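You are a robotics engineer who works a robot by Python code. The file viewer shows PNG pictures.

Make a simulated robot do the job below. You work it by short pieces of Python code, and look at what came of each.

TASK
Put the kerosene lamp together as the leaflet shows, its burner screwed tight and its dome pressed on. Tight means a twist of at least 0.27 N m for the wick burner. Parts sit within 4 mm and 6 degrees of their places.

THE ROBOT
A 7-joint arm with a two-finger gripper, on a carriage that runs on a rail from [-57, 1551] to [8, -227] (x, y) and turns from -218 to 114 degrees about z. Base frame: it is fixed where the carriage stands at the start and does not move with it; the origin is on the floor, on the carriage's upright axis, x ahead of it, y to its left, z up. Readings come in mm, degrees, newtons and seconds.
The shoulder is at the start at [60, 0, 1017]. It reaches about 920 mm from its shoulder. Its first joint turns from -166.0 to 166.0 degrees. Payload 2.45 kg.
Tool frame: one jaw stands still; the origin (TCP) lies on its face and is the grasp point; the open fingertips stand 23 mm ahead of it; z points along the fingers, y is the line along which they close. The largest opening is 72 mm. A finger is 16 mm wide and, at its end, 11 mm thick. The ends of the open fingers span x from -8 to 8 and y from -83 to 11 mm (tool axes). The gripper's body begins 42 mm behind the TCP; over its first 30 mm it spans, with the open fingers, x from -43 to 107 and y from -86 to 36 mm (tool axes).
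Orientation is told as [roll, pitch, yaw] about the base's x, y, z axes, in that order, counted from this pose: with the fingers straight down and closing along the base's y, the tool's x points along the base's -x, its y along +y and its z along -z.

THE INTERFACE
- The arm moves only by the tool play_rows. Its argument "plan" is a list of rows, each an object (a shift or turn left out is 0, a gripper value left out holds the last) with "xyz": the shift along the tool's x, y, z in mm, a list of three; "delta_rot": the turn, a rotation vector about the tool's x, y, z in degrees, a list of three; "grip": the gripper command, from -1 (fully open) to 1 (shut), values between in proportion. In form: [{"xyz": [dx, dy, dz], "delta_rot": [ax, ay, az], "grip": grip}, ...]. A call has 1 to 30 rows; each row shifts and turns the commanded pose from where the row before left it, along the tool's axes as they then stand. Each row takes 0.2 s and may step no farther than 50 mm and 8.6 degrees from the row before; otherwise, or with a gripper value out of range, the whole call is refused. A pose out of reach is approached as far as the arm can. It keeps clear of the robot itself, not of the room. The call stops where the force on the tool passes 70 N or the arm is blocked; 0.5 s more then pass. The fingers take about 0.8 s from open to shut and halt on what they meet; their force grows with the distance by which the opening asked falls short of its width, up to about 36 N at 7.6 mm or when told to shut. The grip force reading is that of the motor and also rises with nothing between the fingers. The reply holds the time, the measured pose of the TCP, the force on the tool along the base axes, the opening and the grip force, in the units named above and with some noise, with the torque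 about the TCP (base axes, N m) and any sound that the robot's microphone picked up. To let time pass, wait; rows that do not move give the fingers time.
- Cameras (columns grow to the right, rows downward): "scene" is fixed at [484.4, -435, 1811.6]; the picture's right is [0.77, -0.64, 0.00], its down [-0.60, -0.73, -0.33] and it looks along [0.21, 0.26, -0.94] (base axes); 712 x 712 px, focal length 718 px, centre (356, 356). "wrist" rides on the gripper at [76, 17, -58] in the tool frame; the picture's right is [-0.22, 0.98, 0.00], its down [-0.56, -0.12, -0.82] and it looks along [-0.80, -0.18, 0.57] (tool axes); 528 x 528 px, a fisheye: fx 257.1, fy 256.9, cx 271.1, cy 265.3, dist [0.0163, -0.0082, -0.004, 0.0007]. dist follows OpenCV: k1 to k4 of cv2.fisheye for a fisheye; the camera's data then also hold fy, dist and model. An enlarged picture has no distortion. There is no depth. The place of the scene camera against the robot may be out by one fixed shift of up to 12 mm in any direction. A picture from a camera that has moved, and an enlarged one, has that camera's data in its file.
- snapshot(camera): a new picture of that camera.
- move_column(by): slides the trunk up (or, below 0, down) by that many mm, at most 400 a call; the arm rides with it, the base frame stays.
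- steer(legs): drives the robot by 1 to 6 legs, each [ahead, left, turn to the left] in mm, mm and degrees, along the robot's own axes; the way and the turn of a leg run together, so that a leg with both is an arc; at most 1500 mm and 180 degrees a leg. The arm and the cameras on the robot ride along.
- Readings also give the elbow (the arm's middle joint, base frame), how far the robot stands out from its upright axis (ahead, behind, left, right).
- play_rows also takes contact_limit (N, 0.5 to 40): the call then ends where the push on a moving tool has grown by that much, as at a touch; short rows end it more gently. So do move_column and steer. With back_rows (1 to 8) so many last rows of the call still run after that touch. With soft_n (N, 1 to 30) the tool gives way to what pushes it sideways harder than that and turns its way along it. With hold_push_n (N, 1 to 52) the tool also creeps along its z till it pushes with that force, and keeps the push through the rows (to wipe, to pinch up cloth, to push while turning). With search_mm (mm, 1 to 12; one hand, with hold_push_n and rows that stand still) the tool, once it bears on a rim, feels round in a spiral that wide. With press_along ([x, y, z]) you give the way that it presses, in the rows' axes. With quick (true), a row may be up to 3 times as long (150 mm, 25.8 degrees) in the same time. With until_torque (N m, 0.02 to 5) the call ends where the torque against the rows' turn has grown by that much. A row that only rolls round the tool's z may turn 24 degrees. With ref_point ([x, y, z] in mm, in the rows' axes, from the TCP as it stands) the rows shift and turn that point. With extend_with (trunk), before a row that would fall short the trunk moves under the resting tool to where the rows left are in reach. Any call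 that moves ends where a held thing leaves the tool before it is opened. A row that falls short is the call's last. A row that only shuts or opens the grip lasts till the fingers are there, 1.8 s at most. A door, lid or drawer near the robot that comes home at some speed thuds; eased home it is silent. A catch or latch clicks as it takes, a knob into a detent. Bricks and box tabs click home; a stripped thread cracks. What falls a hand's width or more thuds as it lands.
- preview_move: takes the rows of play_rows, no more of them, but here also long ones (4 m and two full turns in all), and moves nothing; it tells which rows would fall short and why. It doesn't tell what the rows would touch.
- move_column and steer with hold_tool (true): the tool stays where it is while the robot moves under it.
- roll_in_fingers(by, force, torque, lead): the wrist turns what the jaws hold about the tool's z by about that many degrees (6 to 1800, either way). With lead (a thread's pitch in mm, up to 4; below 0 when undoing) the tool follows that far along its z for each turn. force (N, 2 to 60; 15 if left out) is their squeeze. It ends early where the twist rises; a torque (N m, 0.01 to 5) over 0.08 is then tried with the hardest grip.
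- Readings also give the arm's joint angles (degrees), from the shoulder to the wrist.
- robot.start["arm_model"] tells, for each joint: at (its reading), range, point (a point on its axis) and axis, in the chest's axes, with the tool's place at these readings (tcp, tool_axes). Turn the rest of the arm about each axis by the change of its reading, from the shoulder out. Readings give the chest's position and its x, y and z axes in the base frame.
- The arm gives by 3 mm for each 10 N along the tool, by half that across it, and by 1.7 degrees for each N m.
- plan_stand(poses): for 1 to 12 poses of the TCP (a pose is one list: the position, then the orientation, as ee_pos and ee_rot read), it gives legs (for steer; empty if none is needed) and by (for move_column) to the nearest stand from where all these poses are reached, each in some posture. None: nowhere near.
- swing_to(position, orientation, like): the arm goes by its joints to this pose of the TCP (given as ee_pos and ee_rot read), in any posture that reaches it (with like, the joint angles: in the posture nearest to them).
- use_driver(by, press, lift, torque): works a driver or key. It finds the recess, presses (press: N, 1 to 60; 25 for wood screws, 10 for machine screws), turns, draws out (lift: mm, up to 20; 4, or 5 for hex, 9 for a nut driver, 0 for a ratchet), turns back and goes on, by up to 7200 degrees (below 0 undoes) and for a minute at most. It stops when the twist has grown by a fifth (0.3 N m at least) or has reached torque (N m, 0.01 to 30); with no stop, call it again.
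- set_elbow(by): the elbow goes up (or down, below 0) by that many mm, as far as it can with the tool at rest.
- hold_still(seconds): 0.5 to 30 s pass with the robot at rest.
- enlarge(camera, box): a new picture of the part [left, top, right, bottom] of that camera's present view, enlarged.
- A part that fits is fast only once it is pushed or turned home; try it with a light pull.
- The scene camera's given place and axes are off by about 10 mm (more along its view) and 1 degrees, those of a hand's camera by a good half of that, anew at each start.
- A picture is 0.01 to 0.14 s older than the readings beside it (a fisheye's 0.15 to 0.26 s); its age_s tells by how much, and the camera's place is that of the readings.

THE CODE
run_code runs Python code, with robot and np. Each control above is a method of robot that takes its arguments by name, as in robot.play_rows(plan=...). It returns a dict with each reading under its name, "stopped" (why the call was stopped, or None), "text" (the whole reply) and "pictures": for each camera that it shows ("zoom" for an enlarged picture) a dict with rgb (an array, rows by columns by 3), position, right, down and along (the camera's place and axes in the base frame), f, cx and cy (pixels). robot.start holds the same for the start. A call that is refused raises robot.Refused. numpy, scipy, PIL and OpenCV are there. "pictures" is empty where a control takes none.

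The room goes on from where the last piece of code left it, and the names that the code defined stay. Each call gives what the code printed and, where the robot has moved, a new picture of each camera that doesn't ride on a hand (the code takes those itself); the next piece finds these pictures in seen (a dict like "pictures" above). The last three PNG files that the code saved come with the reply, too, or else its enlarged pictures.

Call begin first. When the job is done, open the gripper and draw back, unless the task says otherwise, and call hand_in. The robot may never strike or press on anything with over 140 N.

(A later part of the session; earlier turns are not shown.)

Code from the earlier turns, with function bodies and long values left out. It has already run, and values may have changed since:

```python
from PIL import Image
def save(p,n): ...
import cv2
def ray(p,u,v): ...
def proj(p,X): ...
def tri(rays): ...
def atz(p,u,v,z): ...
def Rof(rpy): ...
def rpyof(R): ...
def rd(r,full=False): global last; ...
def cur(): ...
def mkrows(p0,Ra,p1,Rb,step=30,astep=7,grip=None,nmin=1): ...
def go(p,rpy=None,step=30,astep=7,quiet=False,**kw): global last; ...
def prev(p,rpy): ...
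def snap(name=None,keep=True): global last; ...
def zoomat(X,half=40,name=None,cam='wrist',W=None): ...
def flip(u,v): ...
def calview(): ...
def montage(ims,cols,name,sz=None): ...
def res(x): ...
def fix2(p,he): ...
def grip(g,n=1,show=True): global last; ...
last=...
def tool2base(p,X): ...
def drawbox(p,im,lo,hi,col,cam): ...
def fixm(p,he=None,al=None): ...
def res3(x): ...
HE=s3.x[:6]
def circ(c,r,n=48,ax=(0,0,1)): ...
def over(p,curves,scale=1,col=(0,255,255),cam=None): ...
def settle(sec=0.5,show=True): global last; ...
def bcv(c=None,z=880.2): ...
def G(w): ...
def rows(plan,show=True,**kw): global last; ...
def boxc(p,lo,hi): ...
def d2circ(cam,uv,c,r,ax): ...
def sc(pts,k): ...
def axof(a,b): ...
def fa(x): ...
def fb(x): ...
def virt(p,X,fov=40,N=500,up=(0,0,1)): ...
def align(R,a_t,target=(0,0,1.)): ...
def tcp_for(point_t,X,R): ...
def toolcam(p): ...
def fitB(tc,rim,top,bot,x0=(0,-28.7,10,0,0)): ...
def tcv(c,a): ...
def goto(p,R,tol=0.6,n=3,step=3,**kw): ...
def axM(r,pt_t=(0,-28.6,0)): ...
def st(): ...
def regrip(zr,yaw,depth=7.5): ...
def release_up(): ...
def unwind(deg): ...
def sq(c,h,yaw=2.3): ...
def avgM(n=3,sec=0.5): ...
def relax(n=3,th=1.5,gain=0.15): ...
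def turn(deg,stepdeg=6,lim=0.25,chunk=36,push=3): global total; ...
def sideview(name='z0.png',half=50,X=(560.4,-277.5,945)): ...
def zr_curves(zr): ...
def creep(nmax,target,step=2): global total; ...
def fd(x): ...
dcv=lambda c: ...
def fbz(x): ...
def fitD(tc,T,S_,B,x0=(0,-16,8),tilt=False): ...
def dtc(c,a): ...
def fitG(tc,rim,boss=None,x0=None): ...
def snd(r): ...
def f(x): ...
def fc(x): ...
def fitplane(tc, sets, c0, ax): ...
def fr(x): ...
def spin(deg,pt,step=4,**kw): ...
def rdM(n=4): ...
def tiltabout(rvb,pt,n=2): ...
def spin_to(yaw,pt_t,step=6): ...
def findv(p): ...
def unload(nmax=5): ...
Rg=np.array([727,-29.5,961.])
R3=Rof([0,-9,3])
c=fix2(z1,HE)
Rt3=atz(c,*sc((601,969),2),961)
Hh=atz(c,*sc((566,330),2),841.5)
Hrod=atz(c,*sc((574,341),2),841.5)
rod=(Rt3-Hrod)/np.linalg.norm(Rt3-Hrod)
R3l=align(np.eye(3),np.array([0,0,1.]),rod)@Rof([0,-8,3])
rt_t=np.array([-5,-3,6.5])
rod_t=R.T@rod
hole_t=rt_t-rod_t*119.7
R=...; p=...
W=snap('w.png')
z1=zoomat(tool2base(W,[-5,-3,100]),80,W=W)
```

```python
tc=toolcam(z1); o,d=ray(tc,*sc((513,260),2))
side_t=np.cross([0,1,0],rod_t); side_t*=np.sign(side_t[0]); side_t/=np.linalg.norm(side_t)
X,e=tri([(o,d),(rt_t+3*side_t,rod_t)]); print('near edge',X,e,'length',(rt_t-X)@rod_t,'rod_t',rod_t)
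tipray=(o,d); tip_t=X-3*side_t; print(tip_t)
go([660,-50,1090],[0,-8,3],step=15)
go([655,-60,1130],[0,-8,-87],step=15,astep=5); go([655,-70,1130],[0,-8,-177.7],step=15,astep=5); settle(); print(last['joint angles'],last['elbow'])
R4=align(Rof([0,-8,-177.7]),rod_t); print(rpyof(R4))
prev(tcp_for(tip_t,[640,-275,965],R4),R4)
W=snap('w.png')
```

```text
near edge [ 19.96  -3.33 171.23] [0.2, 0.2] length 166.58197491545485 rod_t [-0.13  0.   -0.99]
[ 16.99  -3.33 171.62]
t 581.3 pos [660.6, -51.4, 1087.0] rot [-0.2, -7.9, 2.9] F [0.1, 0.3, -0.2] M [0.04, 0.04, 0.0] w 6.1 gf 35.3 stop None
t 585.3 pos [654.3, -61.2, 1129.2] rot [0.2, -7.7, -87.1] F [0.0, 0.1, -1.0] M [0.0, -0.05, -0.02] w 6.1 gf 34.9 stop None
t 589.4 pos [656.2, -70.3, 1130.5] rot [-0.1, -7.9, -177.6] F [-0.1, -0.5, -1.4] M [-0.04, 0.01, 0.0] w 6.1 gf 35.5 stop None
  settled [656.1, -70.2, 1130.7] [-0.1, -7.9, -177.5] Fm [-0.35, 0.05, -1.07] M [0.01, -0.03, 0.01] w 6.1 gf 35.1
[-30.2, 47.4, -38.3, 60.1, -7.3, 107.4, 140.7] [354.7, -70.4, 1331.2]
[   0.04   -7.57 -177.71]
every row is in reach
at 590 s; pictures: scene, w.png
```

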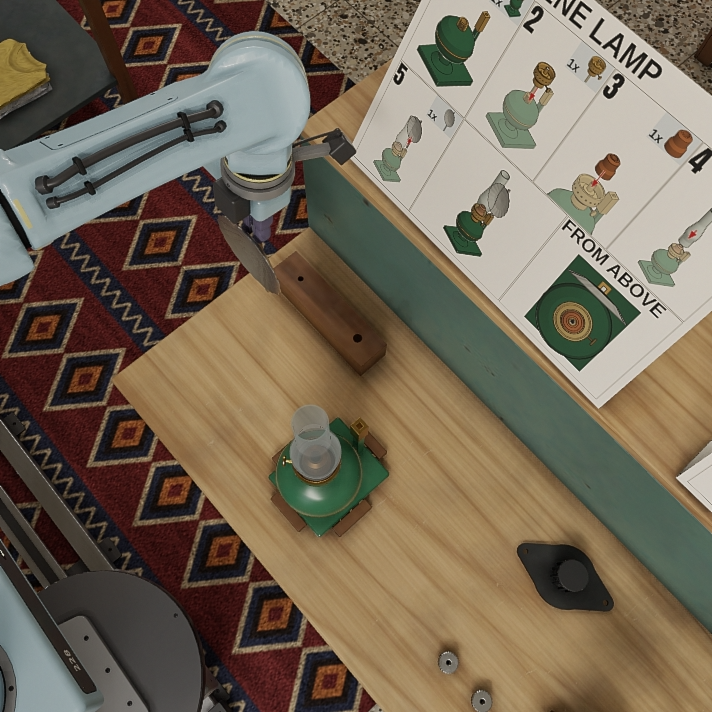

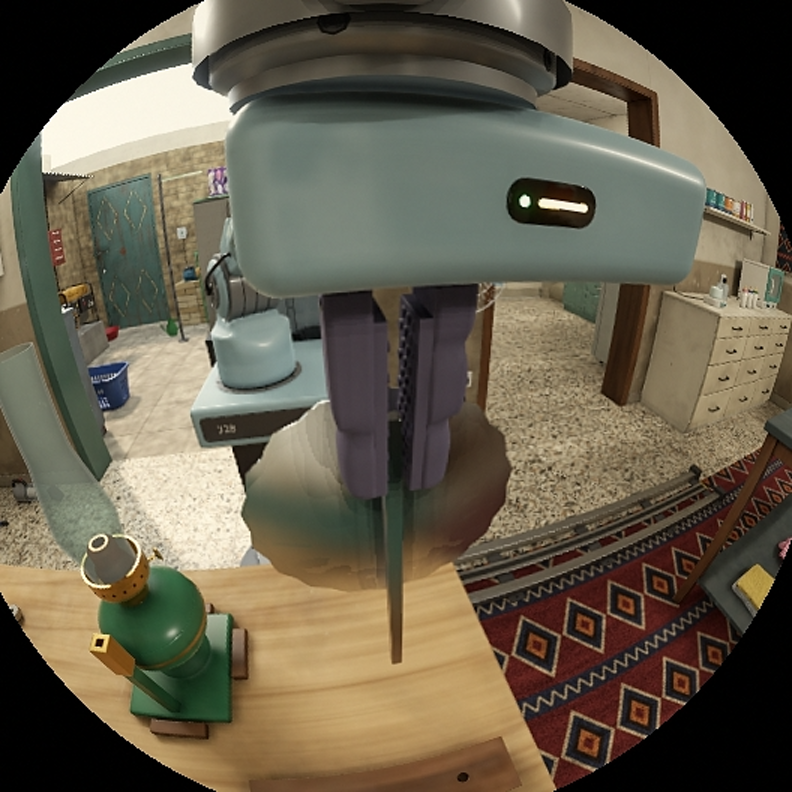

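```python
zs_=robot.enlarge(camera='scene',box=[190,120,370,300])['pictures']['zoom']
p,R=cur(); pp=dict(ee_pos=p,ee_rot=last['ee_rot'])
cv=boxc(pp,(-43,-86,-72),(43,36,-42))+boxc(pp,(-60,-20,-110),(-43,20,-72))+[np.array([p+R@rt_t,p+R@tip_t])]
Image.fromarray(over(zs_,cv,1.4)).save('z0.png')
```

```text
at 590 s; pictures: z0.png
```

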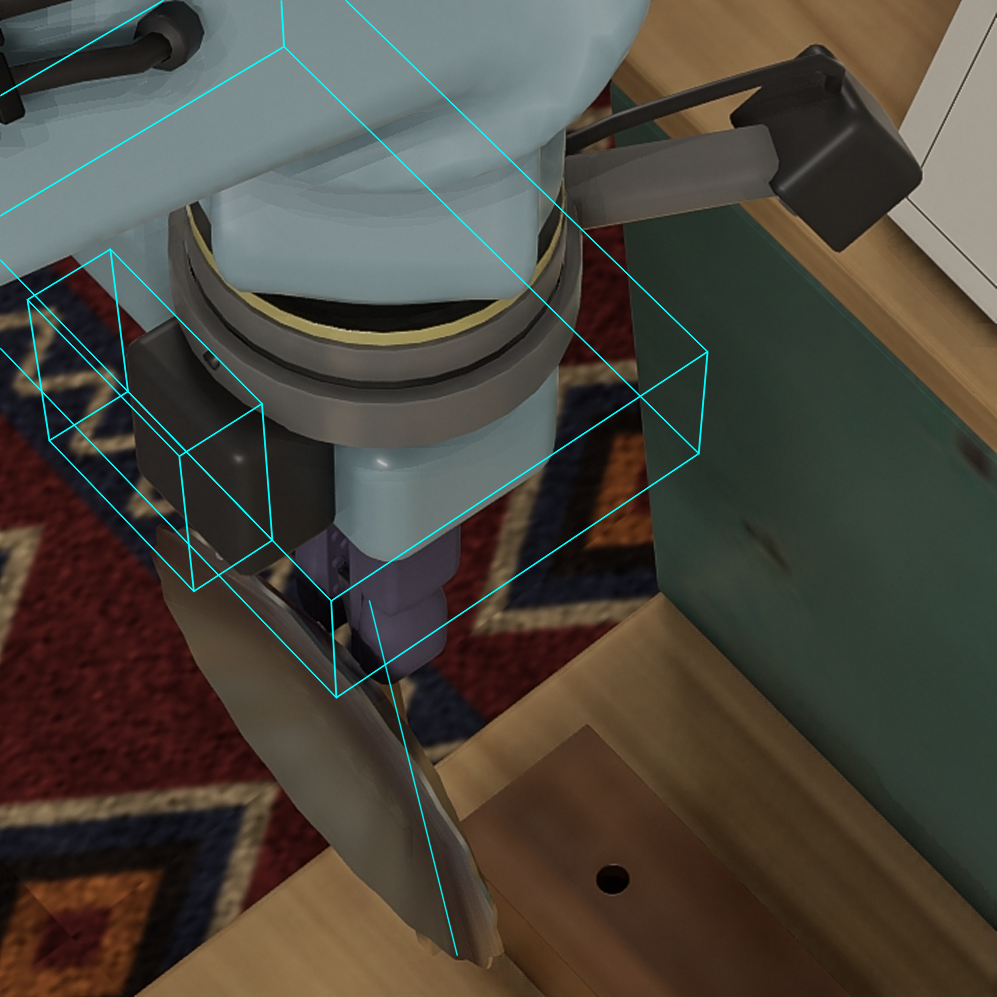

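```python
def tip_for(L):
    o,d=tipray
    ts=np.linspace(150,300,3001); P=o+ts[:,None]*d-3*side_t; i=np.argmin(np.abs(np.linalg.norm(P-rt_t,axis=1)-L)); return P[i]
tip_t=tip_for(158); rod_t=(rt_t-tip_t)/np.linalg.norm(rt_t-tip_t); R4=align(Rof([0,-8,-177.7]),rod_t); print(tip_t,rpyof(R4))
SK=np.array([628.8,-274.9,948.8])
go(tcp_for(tip_t,[645,-170,972],R4),R4,step=15); print(last['joint angles'],last['elbow'])
go(tcp_for(tip_t,[640,-275,970],R4),R4,step=8,contact_limit=3); print(last['joint angles'],last['elbow'])
go(tcp_for(tip_t,SK+[0,0,14],R4),R4,step=3,contact_limit=3); settle()
W=snap('w.png'); z1=zoomat(SK+[0,0,8],30,W=W)
p,R=cur(); print(p+R@tip_t)
Image.fromarray(over(z1,[sq(SK,8),sq(SK,3.7),sq(p+R@tip_t,3)],2,cam=fix2(z1,HE))).save('z0.png')
```

```text
[ 19.31  -2.73 162.61] [  -0.1    -8.85 -177.69]
t 591.8 pos [651.3, -170.6, 1135.6] rot [0.1, -9.1, -177.7] F [-0.1, 0.1, -0.7] M [-0.04, -0.02, 0.0] w 6.1 gf 35.0 stop None
[-22.6, 44.7, -38.9, 65.1, -9.2, 106.0, 131.8] [361.7, -116.6, 1346.4]
t 596.7 pos [643.9, -280.0, 1133.9] rot [-0.4, -8.8, -177.6] F [0.2, -0.5, -0.9] M [0.0, 0.01, 0.03] w 6.1 gf 35.3 stop None
[-13.1, 43.7, -39.2, 67.3, -9.3, 103.4, 122.5] [366.8, -166.2, 1350.3]
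t 598.0 pos [636.7, -276.4, 1127.5] rot [0.1, -9.1, -177.7] F [-0.4, -0.4, -1.3] M [-0.01, -0.02, 0.01] w 6.1 gf 35.6 stop None
  settled [636.6, -276.5, 1127.5] [0.1, -9.1, -177.7] Fm [-0.31, 0.41, -0.78] M [0.03, -0.02, -0.05] w 6.1 gf 35.4
[ 629.86 -274.32  963.88]
at 599 s; pictures: scene, w.png, z0.png
```

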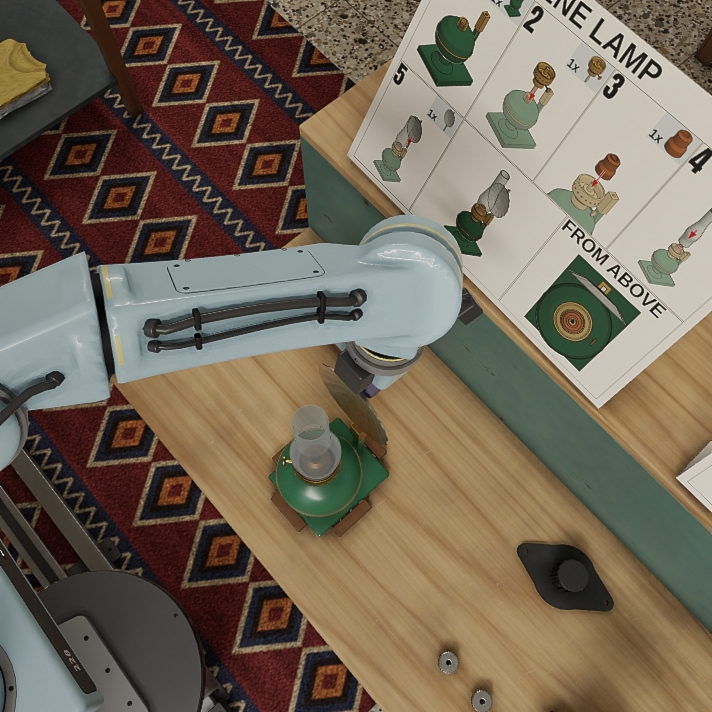

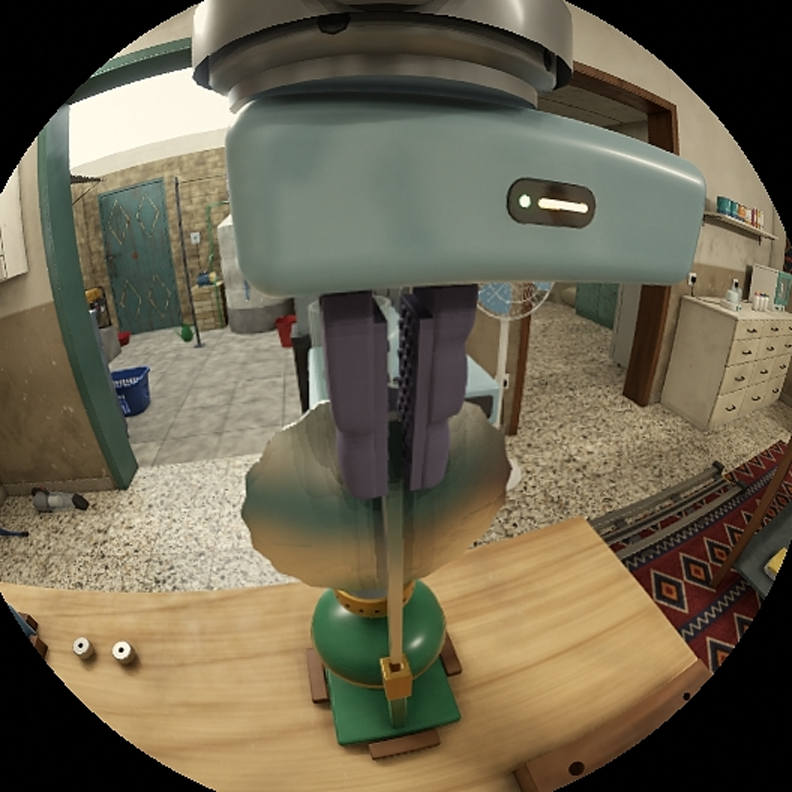

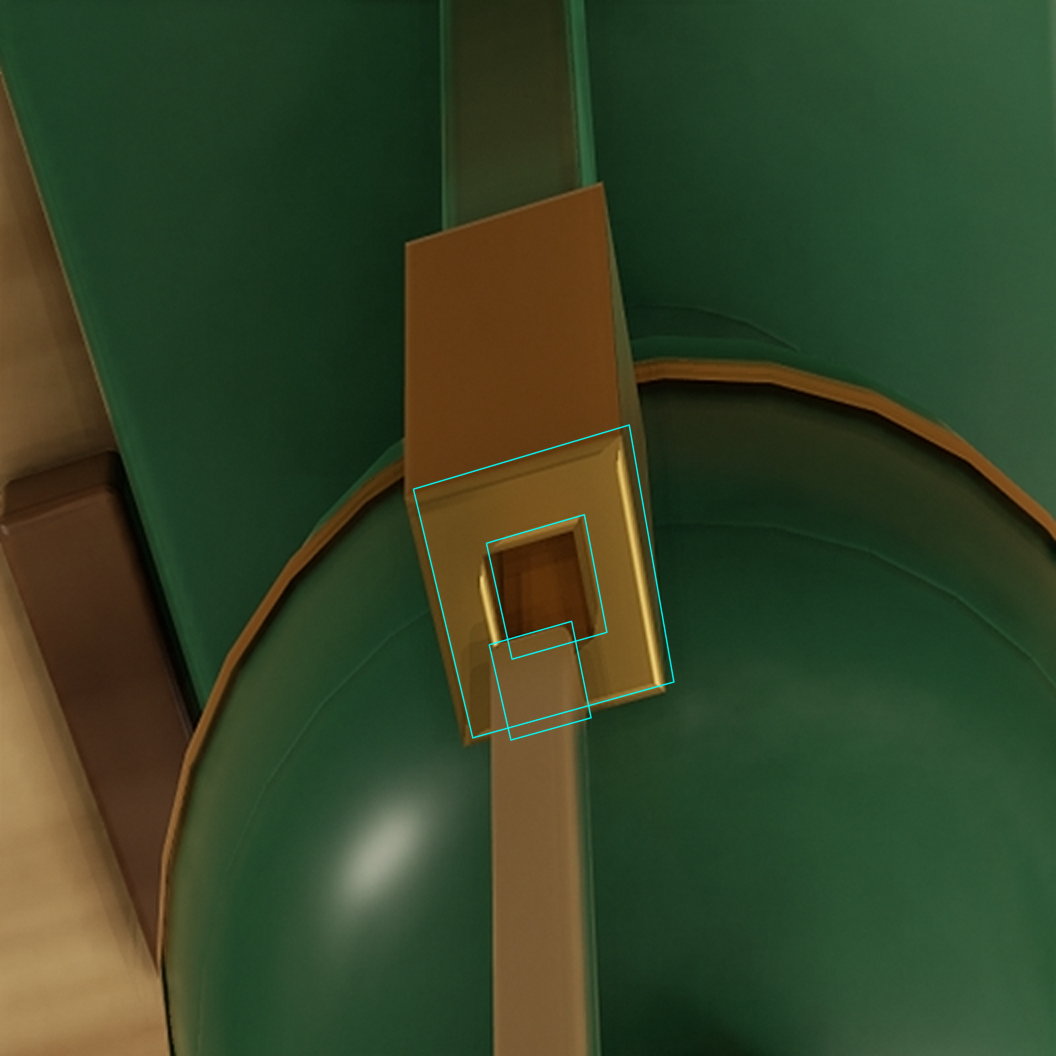

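```python
def sockoff(z1,corners,tipedge):
    c=fix2(z1,HE); P=np.array([atz(c,*q,SK[2]) for q in sc(corners,2)]); ctr=P.mean(0)
    p,R=cur(); tz=(p+R@tip_t)[2]; te=atz(c,*sc(tipedge,2),tz+0.3); tp=te-np.array([np.cos(np.radians(2.3)),np.sin(np.radians(2.3)),0])*3
    print('socket',ctr,'side',np.linalg.norm(P[1]-P[0]),np.linalg.norm(P[2]-P[1]),'yaw',np.degrees(np.arctan2(*(P[1]-P[0]+P[2]-P[3])[[1,0]]))-90,'tip',tp); d=ctr-tp; d[2]=0; return d,tz-SK[2]
d,h=sockoff(z1,[(405,496),(623,433),(666,690),(465,745)],(531,636)); print(d,h)
p,R=cur(); go(p+d+[0,0,-(h-5)],R,step=2.5,contact_limit=2); settle()
W=snap(); z1=zoomat(SK+[0,0,4],30,W=W)
p,R=cur(); print(p+R@tip_t)
Image.fromarray(over(z1,[sq(SK,8)],2,cam=fix2(z1,HE))).save('z0.png')
```

```text
socket [ 628.42 -274.28  948.8 ] side 16.179632431427734 16.040826889997728 yaw -177.9591919337773 tip [ 629.77 -274.39  964.18]
[-1.35  0.1   0.  ] 15.079067518901297
t 599.8 pos [636.5, -277.6, 1116.9] rot [0.2, -9.1, -177.7] F [-0.2, -0.4, -0.1] M [0.0, -0.02, 0.03] w 6.1 gf 35.2 stop None
  settled [636.4, -277.7, 1117.1] [0.1, -9.1, -177.7] Fm [0.27, 0.0, -1.38] M [0.01, -0.03, 0.0] w 6.1 gf 35.2
[ 629.66 -275.52  953.48]
at 600 s; pictures: scene, z0.png
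```

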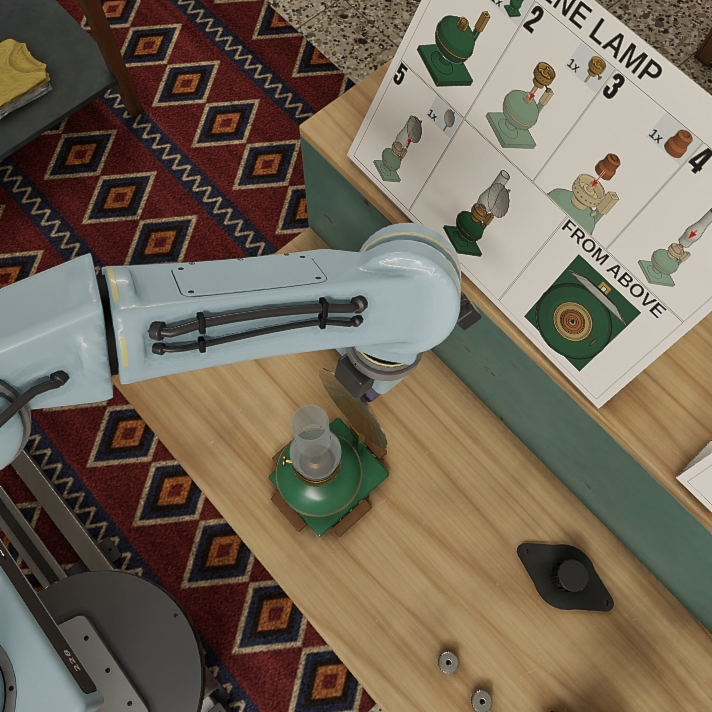

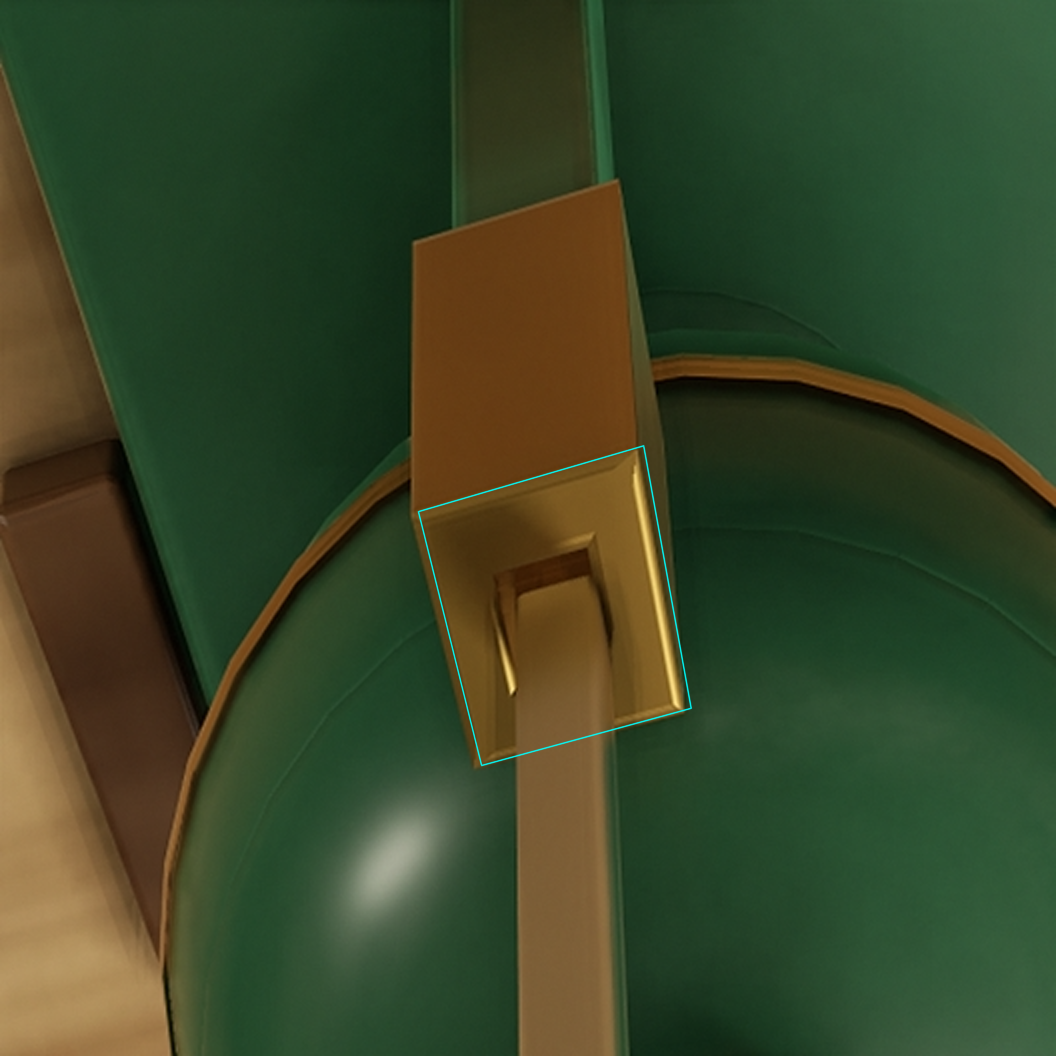

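```python
d,h=sockoff(z1,[(411,517),(638,450),(685,712),(475,768)],(553,585)); print(d,h)
p,R=cur(); dn=R.T@np.array([0,0,-1.]); dd=R.T@d
r=rows([{'xyz':[float(x) for x in dd/2+dn*0.5]}]*2+[{'xyz':[float(x) for x in dn*1.0]}]*11,contact_limit=2); settle()
W=snap(); z1=zoomat(SK+[0,0,4],30,W=W)
p,R=cur(); print(p+R@tip_t)
Image.fromarray(over(z1,[sq(SK,8)],2,cam=fix2(z1,HE))).save('z0.png')
```

```text
socket [ 628.63 -274.42  948.8 ] side 16.164266415243183 15.99286910481502 yaw -177.7698336712371 tip [ 629.65 -275.37  953.78]
[-1.02  0.94  0.  ] 4.679067518901206
t 601.7 pos [635.2, -276.8, 1115.6] rot [0.1, -9.0, -177.8] F [1.0, -0.5, 0.2] M [-0.03, -0.13, 0.0] w 6.1 gf 35.5 stop stopped in row 4: the force on the tool changed by as much as was asked; the commanded pose now lies on the row's line, as far along as the tool got
  settled [633.4, -276.3, 1115.2] [0.2, -8.6, -177.7] Fm [0.74, -0.45, -0.32] M [0.01, -0.22, -0.04] w 6.1 gf 35.5
[ 628.09 -274.35  951.52]
at 602 s; pictures: scene, z0.png
```

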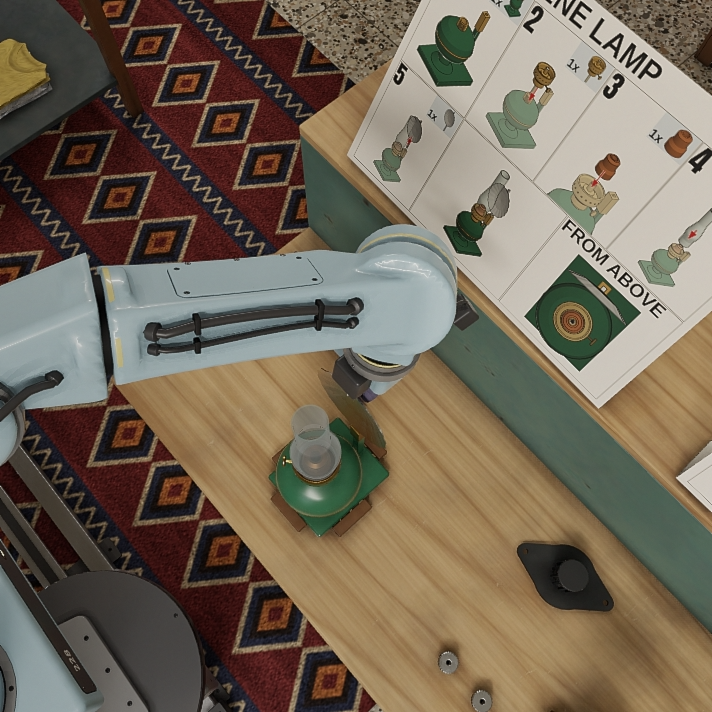

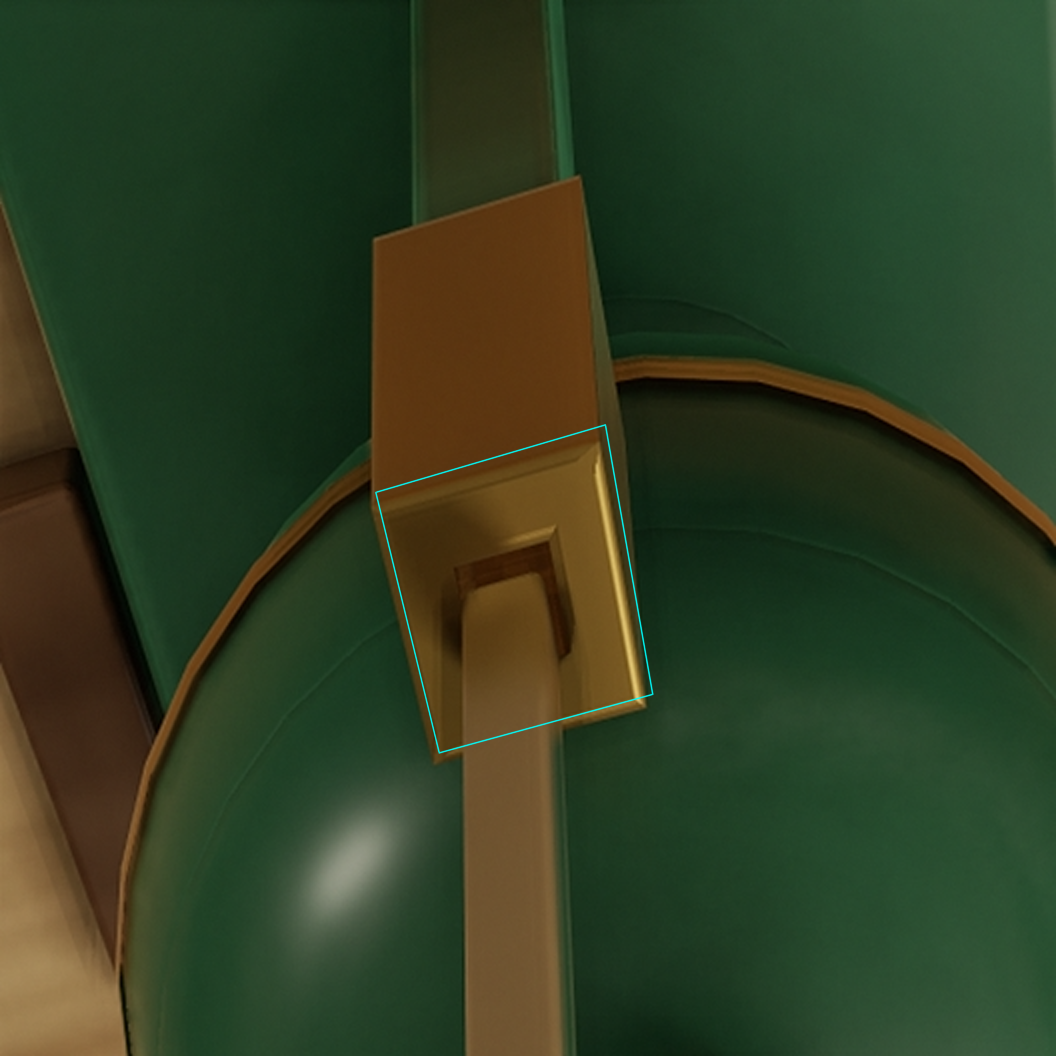

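```python
p,R=cur(); dn=R.T@np.array([0,0,-1.]); dd=R.T@np.array([1.3,-0.3,0])
rows([{'xyz':[float(x) for x in dd/2]}]*2); F,M=rdM(2)
r=rows([{'xyz':[float(x) for x in dn*0.8]}]*10,contact_limit=2.5); F,M=rdM(2)
W=snap(); z1=zoomat(SK+[0,0,4],30,W=W)
p,R=cur(); print(p+R@tip_t)
Image.fromarray(over(z1,[sq(SK,8)],2,cam=fix2(z1,HE))).save('z0.png')
```

```text
t 602.8 pos [635.9, -276.3, 1116.5] rot [0.1, -9.2, -177.7] F [0.2, 0.5, -0.8] M [0.02, -0.02, 0.01] w 6.1 gf 35.2 stop None
[635.8, -276.2, 1116.5] [0.0, -9.2, -177.7] F [ 0.02  0.01 -1.  ] M [-0.01 -0.01  0.01] w 6.1
t 605.1 pos [635.9, -275.5, 1114.9] rot [0.2, -9.1, -177.7] F [-0.1, -1.2, -0.8] M [0.03, -0.05, 0.02] w 6.1 gf 34.8 stop stopped in row 4: the force on the tool changed by as much as was asked; the commanded pose now lies on the row's line, as far along as the tool got
[635.8, -275.6, 1114.9] [0.1, -9.1, -177.7] F [ 0.65 -0.18 -0.72] M [-0.05 -0.11  0.  ] w 6.1
[ 629.06 -273.42  951.28]
at 606 s; pictures: scene, z0.png
```

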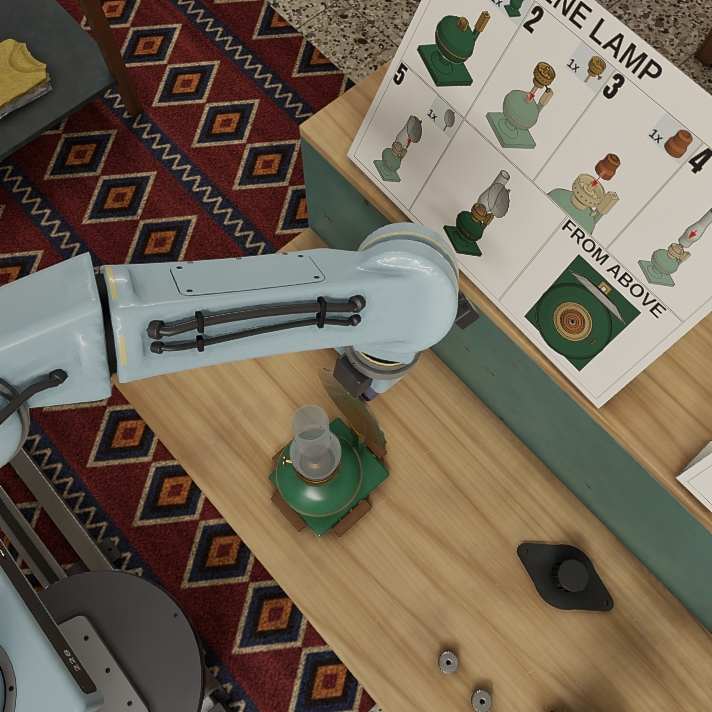

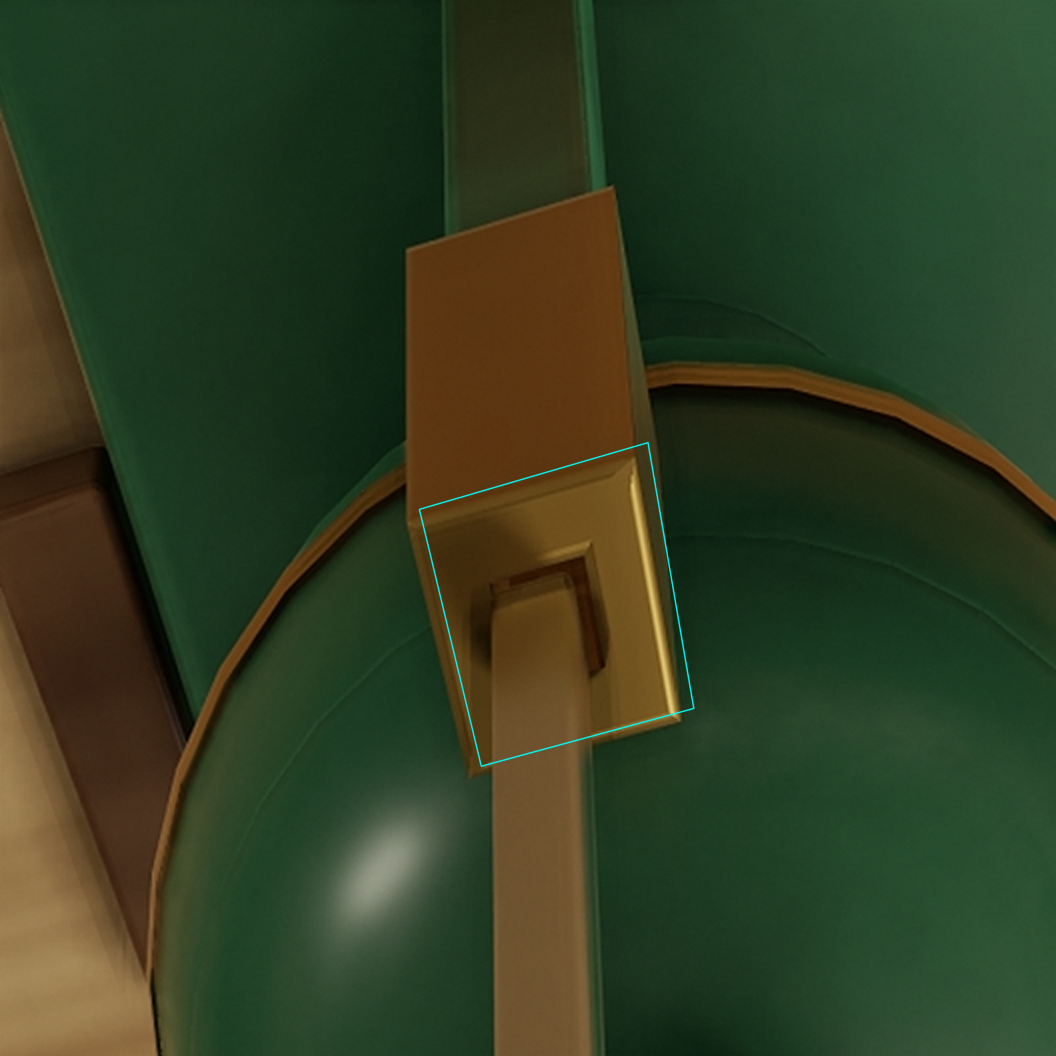

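```python
p,R=cur(); dn=R.T@np.array([0,0,-1.]); dd=R.T@np.array([0.4,-0.9,0])
rows([{'xyz':[float(x) for x in dd/2]}]*2); F,M=rdM(2)
r=rows([{'xyz':[float(x) for x in dn*0.8]}]*10,contact_limit=2.5); F,M=rdM(2)
W=snap(); z1=zoomat(SK+[0,0,4],30,W=W)
p,R=cur(); print(p+R@tip_t)
Image.fromarray(over(z1,[sq(SK,8)],2,cam=fix2(z1,HE))).save('z0.png')
```

```text
t 606.8 pos [636.7, -277.2, 1114.2] rot [0.0, -9.2, -177.7] F [0.2, 0.4, -0.5] M [-0.02, -0.04, 0.01] w 6.1 gf 35.5 stop None
[636.6, -277.1, 1114.3] [0.0, -9.2, -177.7] F [ 0.08  0.42 -0.98] M [0.   0.01 0.01] w 6.1
t 610.1 pos [635.4, -277.7, 1110.7] rot [0.0, -8.7, -177.6] F [0.9, -0.6, -1.0] M [0.0, -0.17, 0.01] w 6.1 gf 35.1 stop stopped in row 9: the force on the tool changed by as much as was asked; the commanded pose now lies on the row's line, as far along as the tool got
[635.6, -278.0, 1109.4] [0.0, -8.6, -177.8] F [ 1.66  0.05 -0.84] M [ 0.03 -0.31 -0.01] w 6.1
[ 630.28 -275.47  945.73]
at 611 s; pictures: scene, z0.png
```

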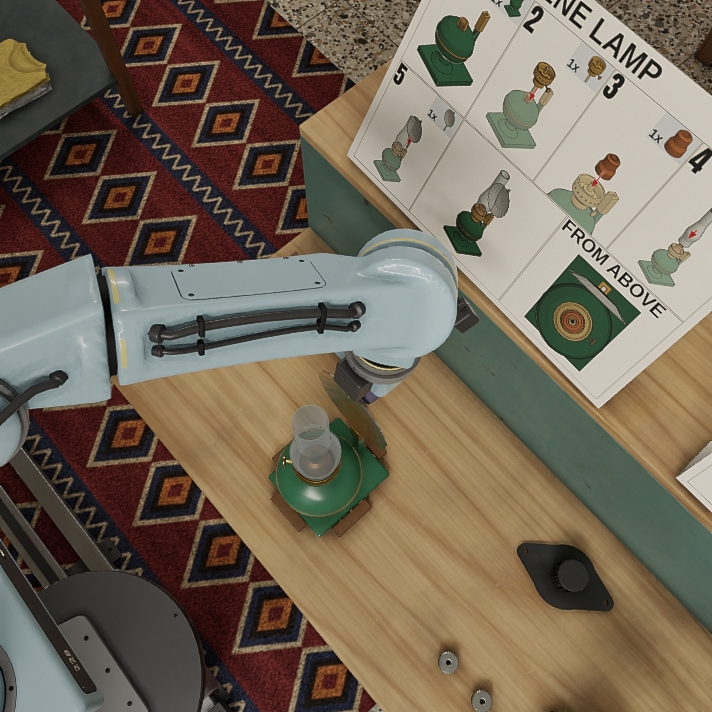

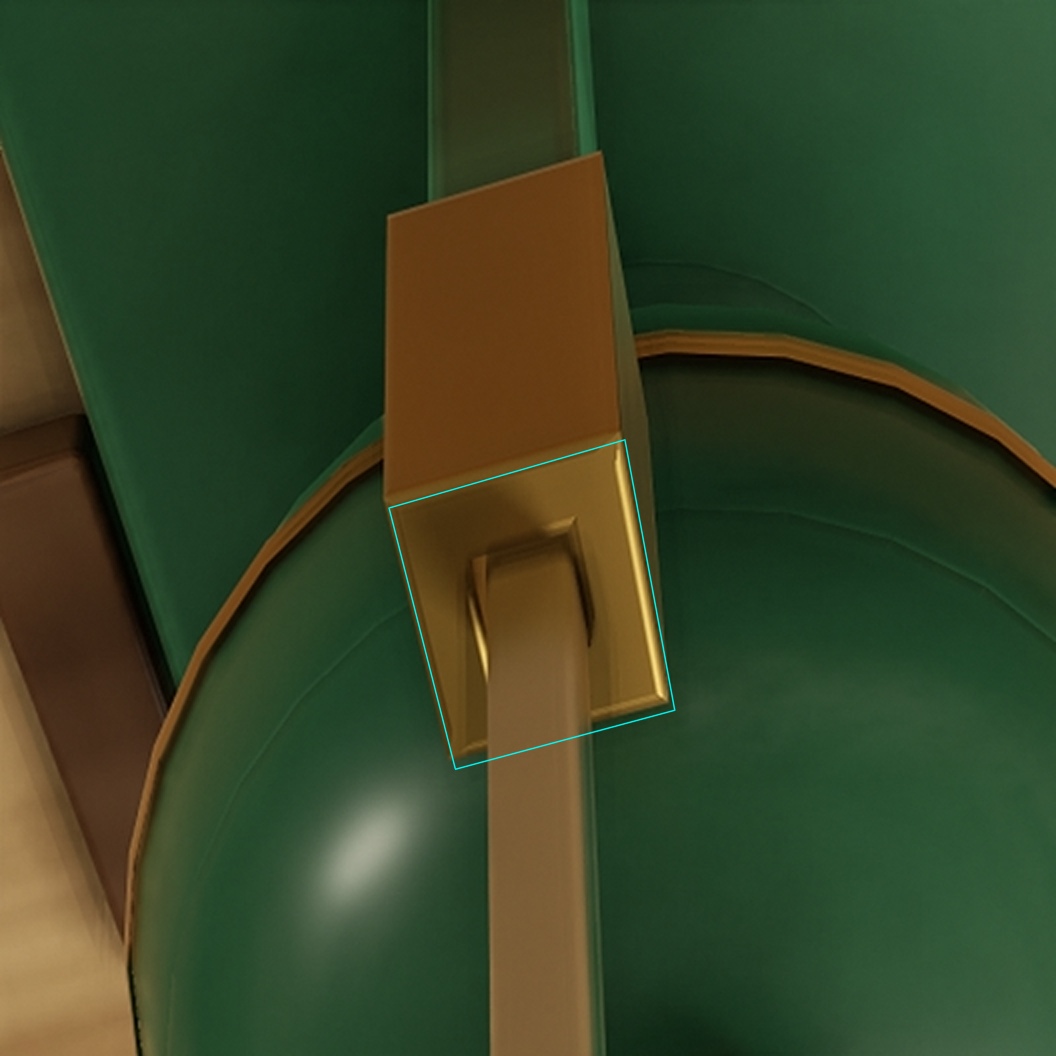

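```python
for i in range(9):
    p,R=cur(); dn=R.T@np.array([0,0,-1.]); Fl=F.copy();Fl[2]=0; dd=R.T@np.clip(Fl*0.7,-1.5,1.5)
    r=rows([{'xyz':[float(x) for x in dd/2+dn*0.5]}]*2+[{'xyz':[float(x) for x in dn*1.0]}]*5,contact_limit=4,show=False); print(r['stopped'],snd(r))
    F,M=rdM(2); p,R=cur(); print('   depth',round(1115.0-p[2],1))
    if r['stopped'] or F[2]>1.5: break
W=snap('w.png')
```

```text
None []
[637.5, -275.4, 1102.9] [-0.1, -9.1, -177.7] F [-0.07  0.11 -0.84] M [ 0.   -0.03  0.01] w 6.1
   depth 12.1
None []
[636.6, -277.5, 1097.9] [-0.1, -9.1, -177.7] F [-0.1   0.06 -0.99] M [-0.02 -0.04 -0.01] w 6.1
   depth 17.1
None []
[635.8, -277.6, 1091.3] [-0.1, -9.1, -177.7] F [-0.64 -0.01 -1.02] M [0.02 0.02 0.03] w 6.1
   depth 23.7
stopped in row 5: the force on the tool changed by as much as was asked; the commanded pose now lies on the row's line, as far along as the tool got []
[638.0, -276.3, 1088.9] [0.0, -9.2, -177.7] F [-1.37 -0.34 -0.05] M [-0.02  0.1  -0.03] w 6.1
   depth 26.1
at 622 s; pictures: scene, w.png
```

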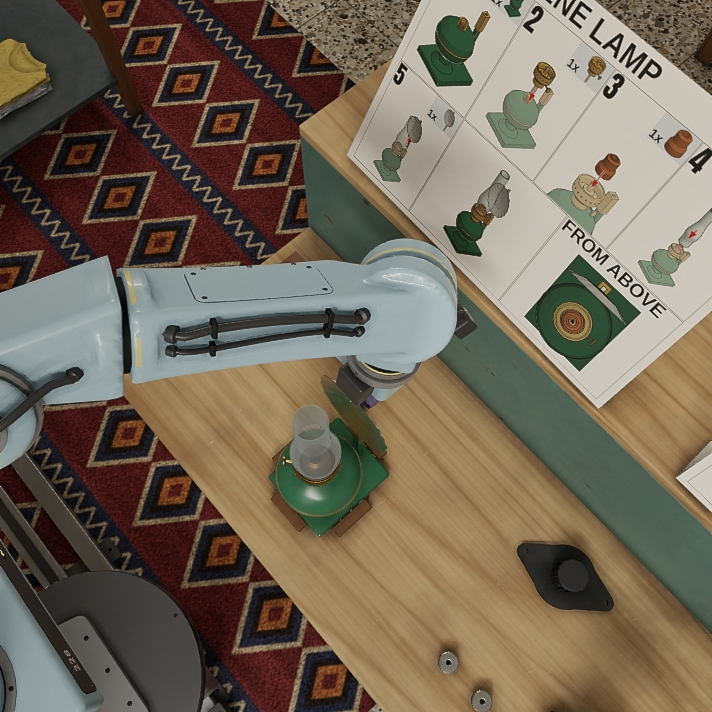

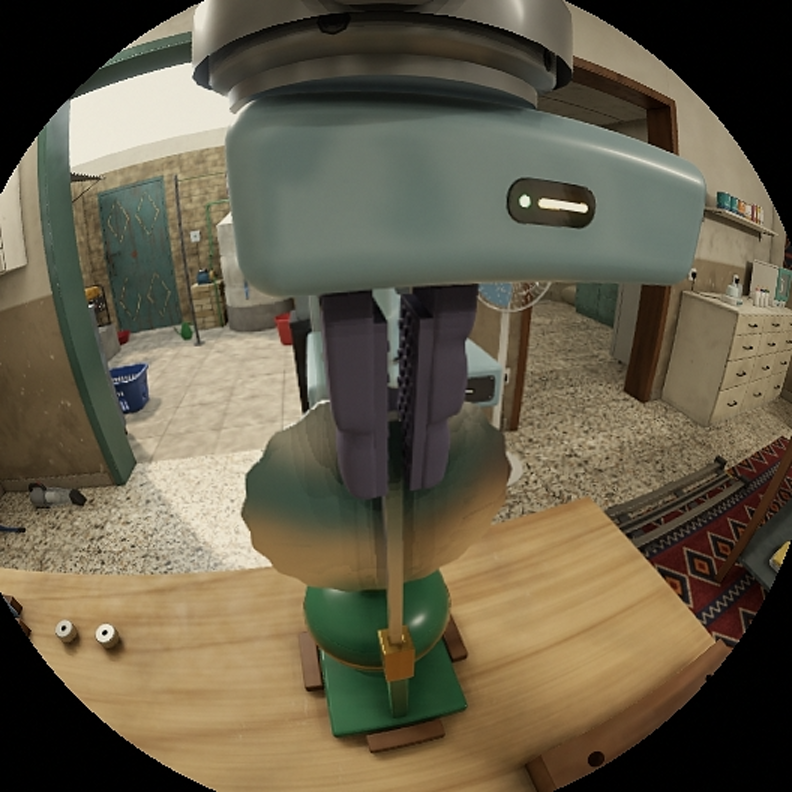

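```python
p,R=cur(); dn=R.T@np.array([0,0,-1.])
rows([{'xyz':[float(x) for x in R.T@np.array([-0.8,-0.2,0])]}],show=False); F,M=rdM(2)
r=rows([{}]*14,hold_push_n=7,press_along=[float(x) for x in dn]); print(r['mean force'],snd(r))
W=snap(); z1=zoomat(SK+[0,0,10],44,W=W)
Image.fromarray(over(z1,[sq(SK,8),sq(SK-[0,0,26],8),sq(SK-[0,0,32],8)],2,cam=fix2(z1,HE))).save('z0.png')
r=rows([{}]*8,hold_push_n=1,press_along=[float(x) for x in dn]); F,M=rdM(2)
```

```text
[635.7, -277.0, 1088.8] [0.0, -9.2, -177.6] F [ 0.29 -0.03 -0.52] M [-0.01 -0.11 -0.03] w 6.1
t 626.6 pos [635.9, -276.8, 1080.1] rot [0.0, -8.8, -177.8] F [-0.9, 0.4, 4.2] M [-0.01, -0.12, 0.01] w 6.1 gf 34.8 stop None
[-0.54, -0.01, 3.31] []
t 628.4 pos [635.9, -276.8, 1080.0] rot [0.0, -8.7, -177.7] F [-1.2, -0.5, -0.7] M [0.0, -0.16, 0.01] w 6.1 gf 35.6 stop None
[635.9, -276.8, 1080.0] [0.0, -8.7, -177.7] F [-1.16  0.09 -0.59] M [ 0.01 -0.15 -0.01] w 6.1
at 629 s; pictures: scene, z0.png
```

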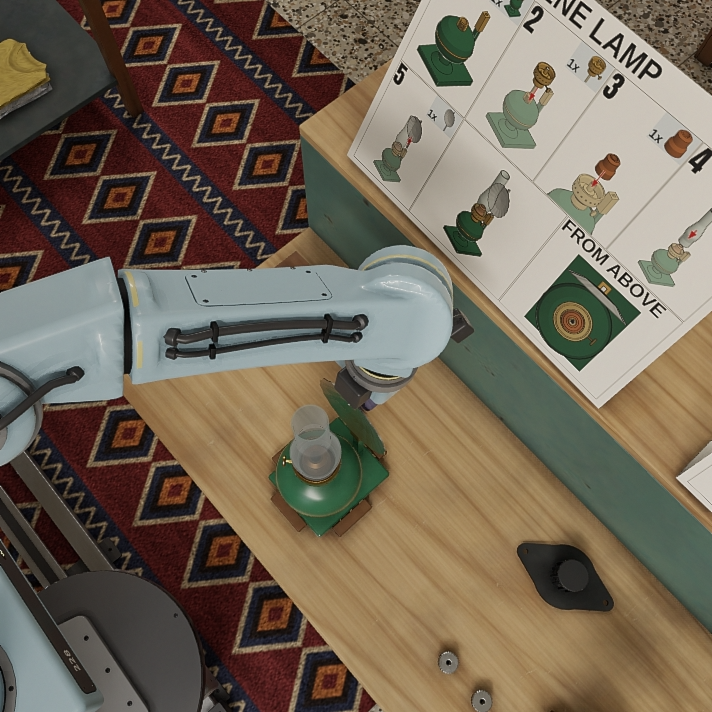

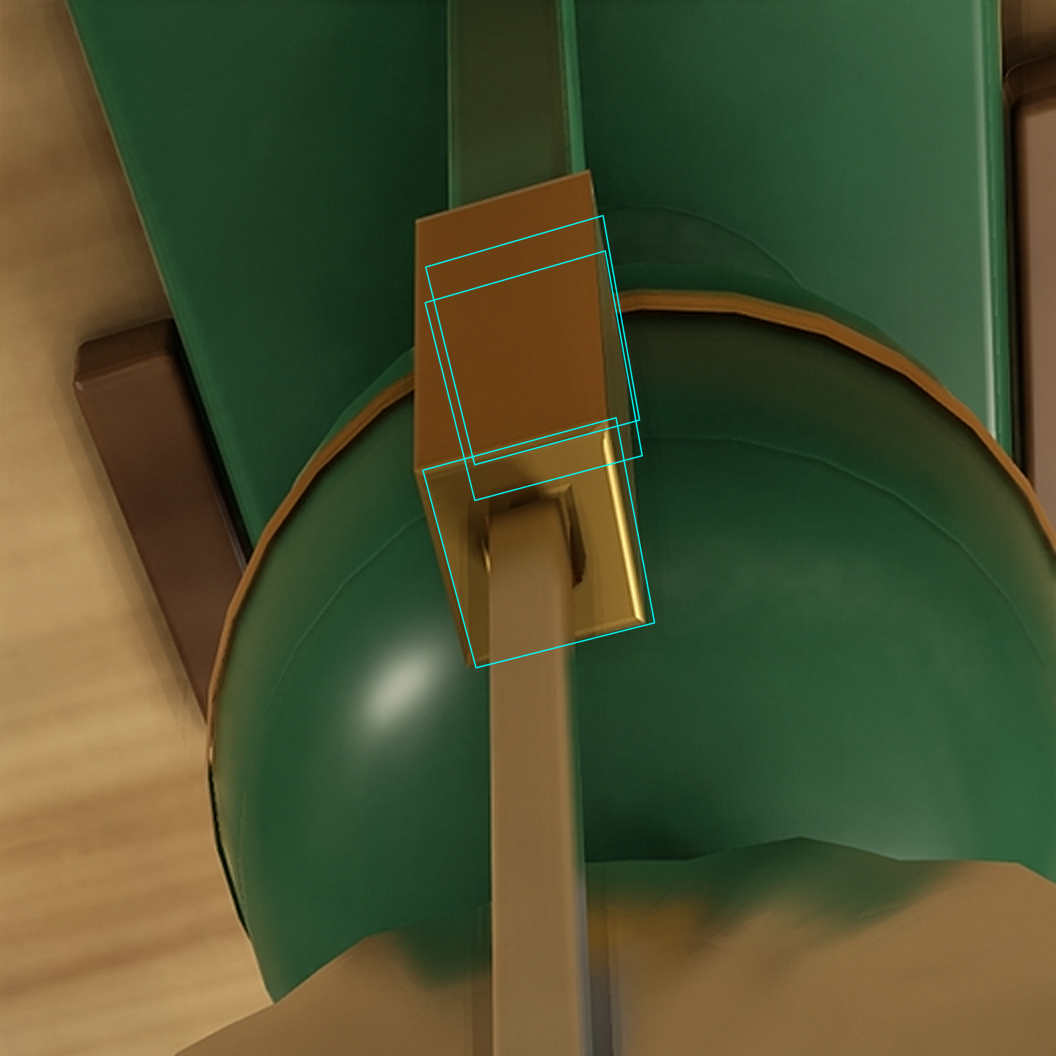

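```python
hole_t=tip_t+rod_t*33
unload(4)
p,R=cur(); dn=R.T@np.array([0,0,-1.])
r=rows([{}]*20,hold_push_n=9,press_along=[float(x) for x in dn]); print(r['mean force'],snd(r))
r=rows([{}]*8,hold_push_n=1,press_along=[float(x) for x in dn]); F,M=rdM(2)
W=snap('w.png'); z2=zoomat(SK+[0,0,10],44,W=W)
Image.fromarray(over(z2,[sq(SK,8)],2,cam=fix2(z2,HE))).save('z0.png')
```

```text
[635.9, -276.8, 1080.0] [0.0, -8.8, -177.7] F [-1.04  0.02 -0.52] M [ 0.02 -0.16 -0.01] w 6.1
[635.7, -276.8, 1079.7] [-0.1, -8.8, -177.8] F [-0.75 -0.07  2.44] M [ 0.01 -0.03 -0.02] w 6.1
[634.1, -278.7, 1078.7] [-0.2, -8.2, -177.8] F [-0.29  0.36 -1.1 ] M [0.02 0.03 0.  ] w 6.1
t 639.2 pos [633.3, -278.3, 1076.7] rot [-0.3, -8.0, -177.8] F [-0.1, 0.0, 8.8] M [0.09, 0.09, -0.01] w 6.1 gf 35.3 stop None
[-0.4, 0.42, 8.04] []
t 641.0 pos [633.4, -278.2, 1076.8] rot [-0.2, -8.1, -177.8] F [0.4, -0.2, -0.4] M [0.01, -0.03, 0.0] w 6.1 gf 35.0 stop None
[633.4, -278.2, 1076.8] [-0.2, -8.1, -177.8] F [-0.02  0.23  0.19] M [ 0.01 -0.04 -0.01] w 6.1
at 642 s; pictures: scene, w.png, z0.png
```

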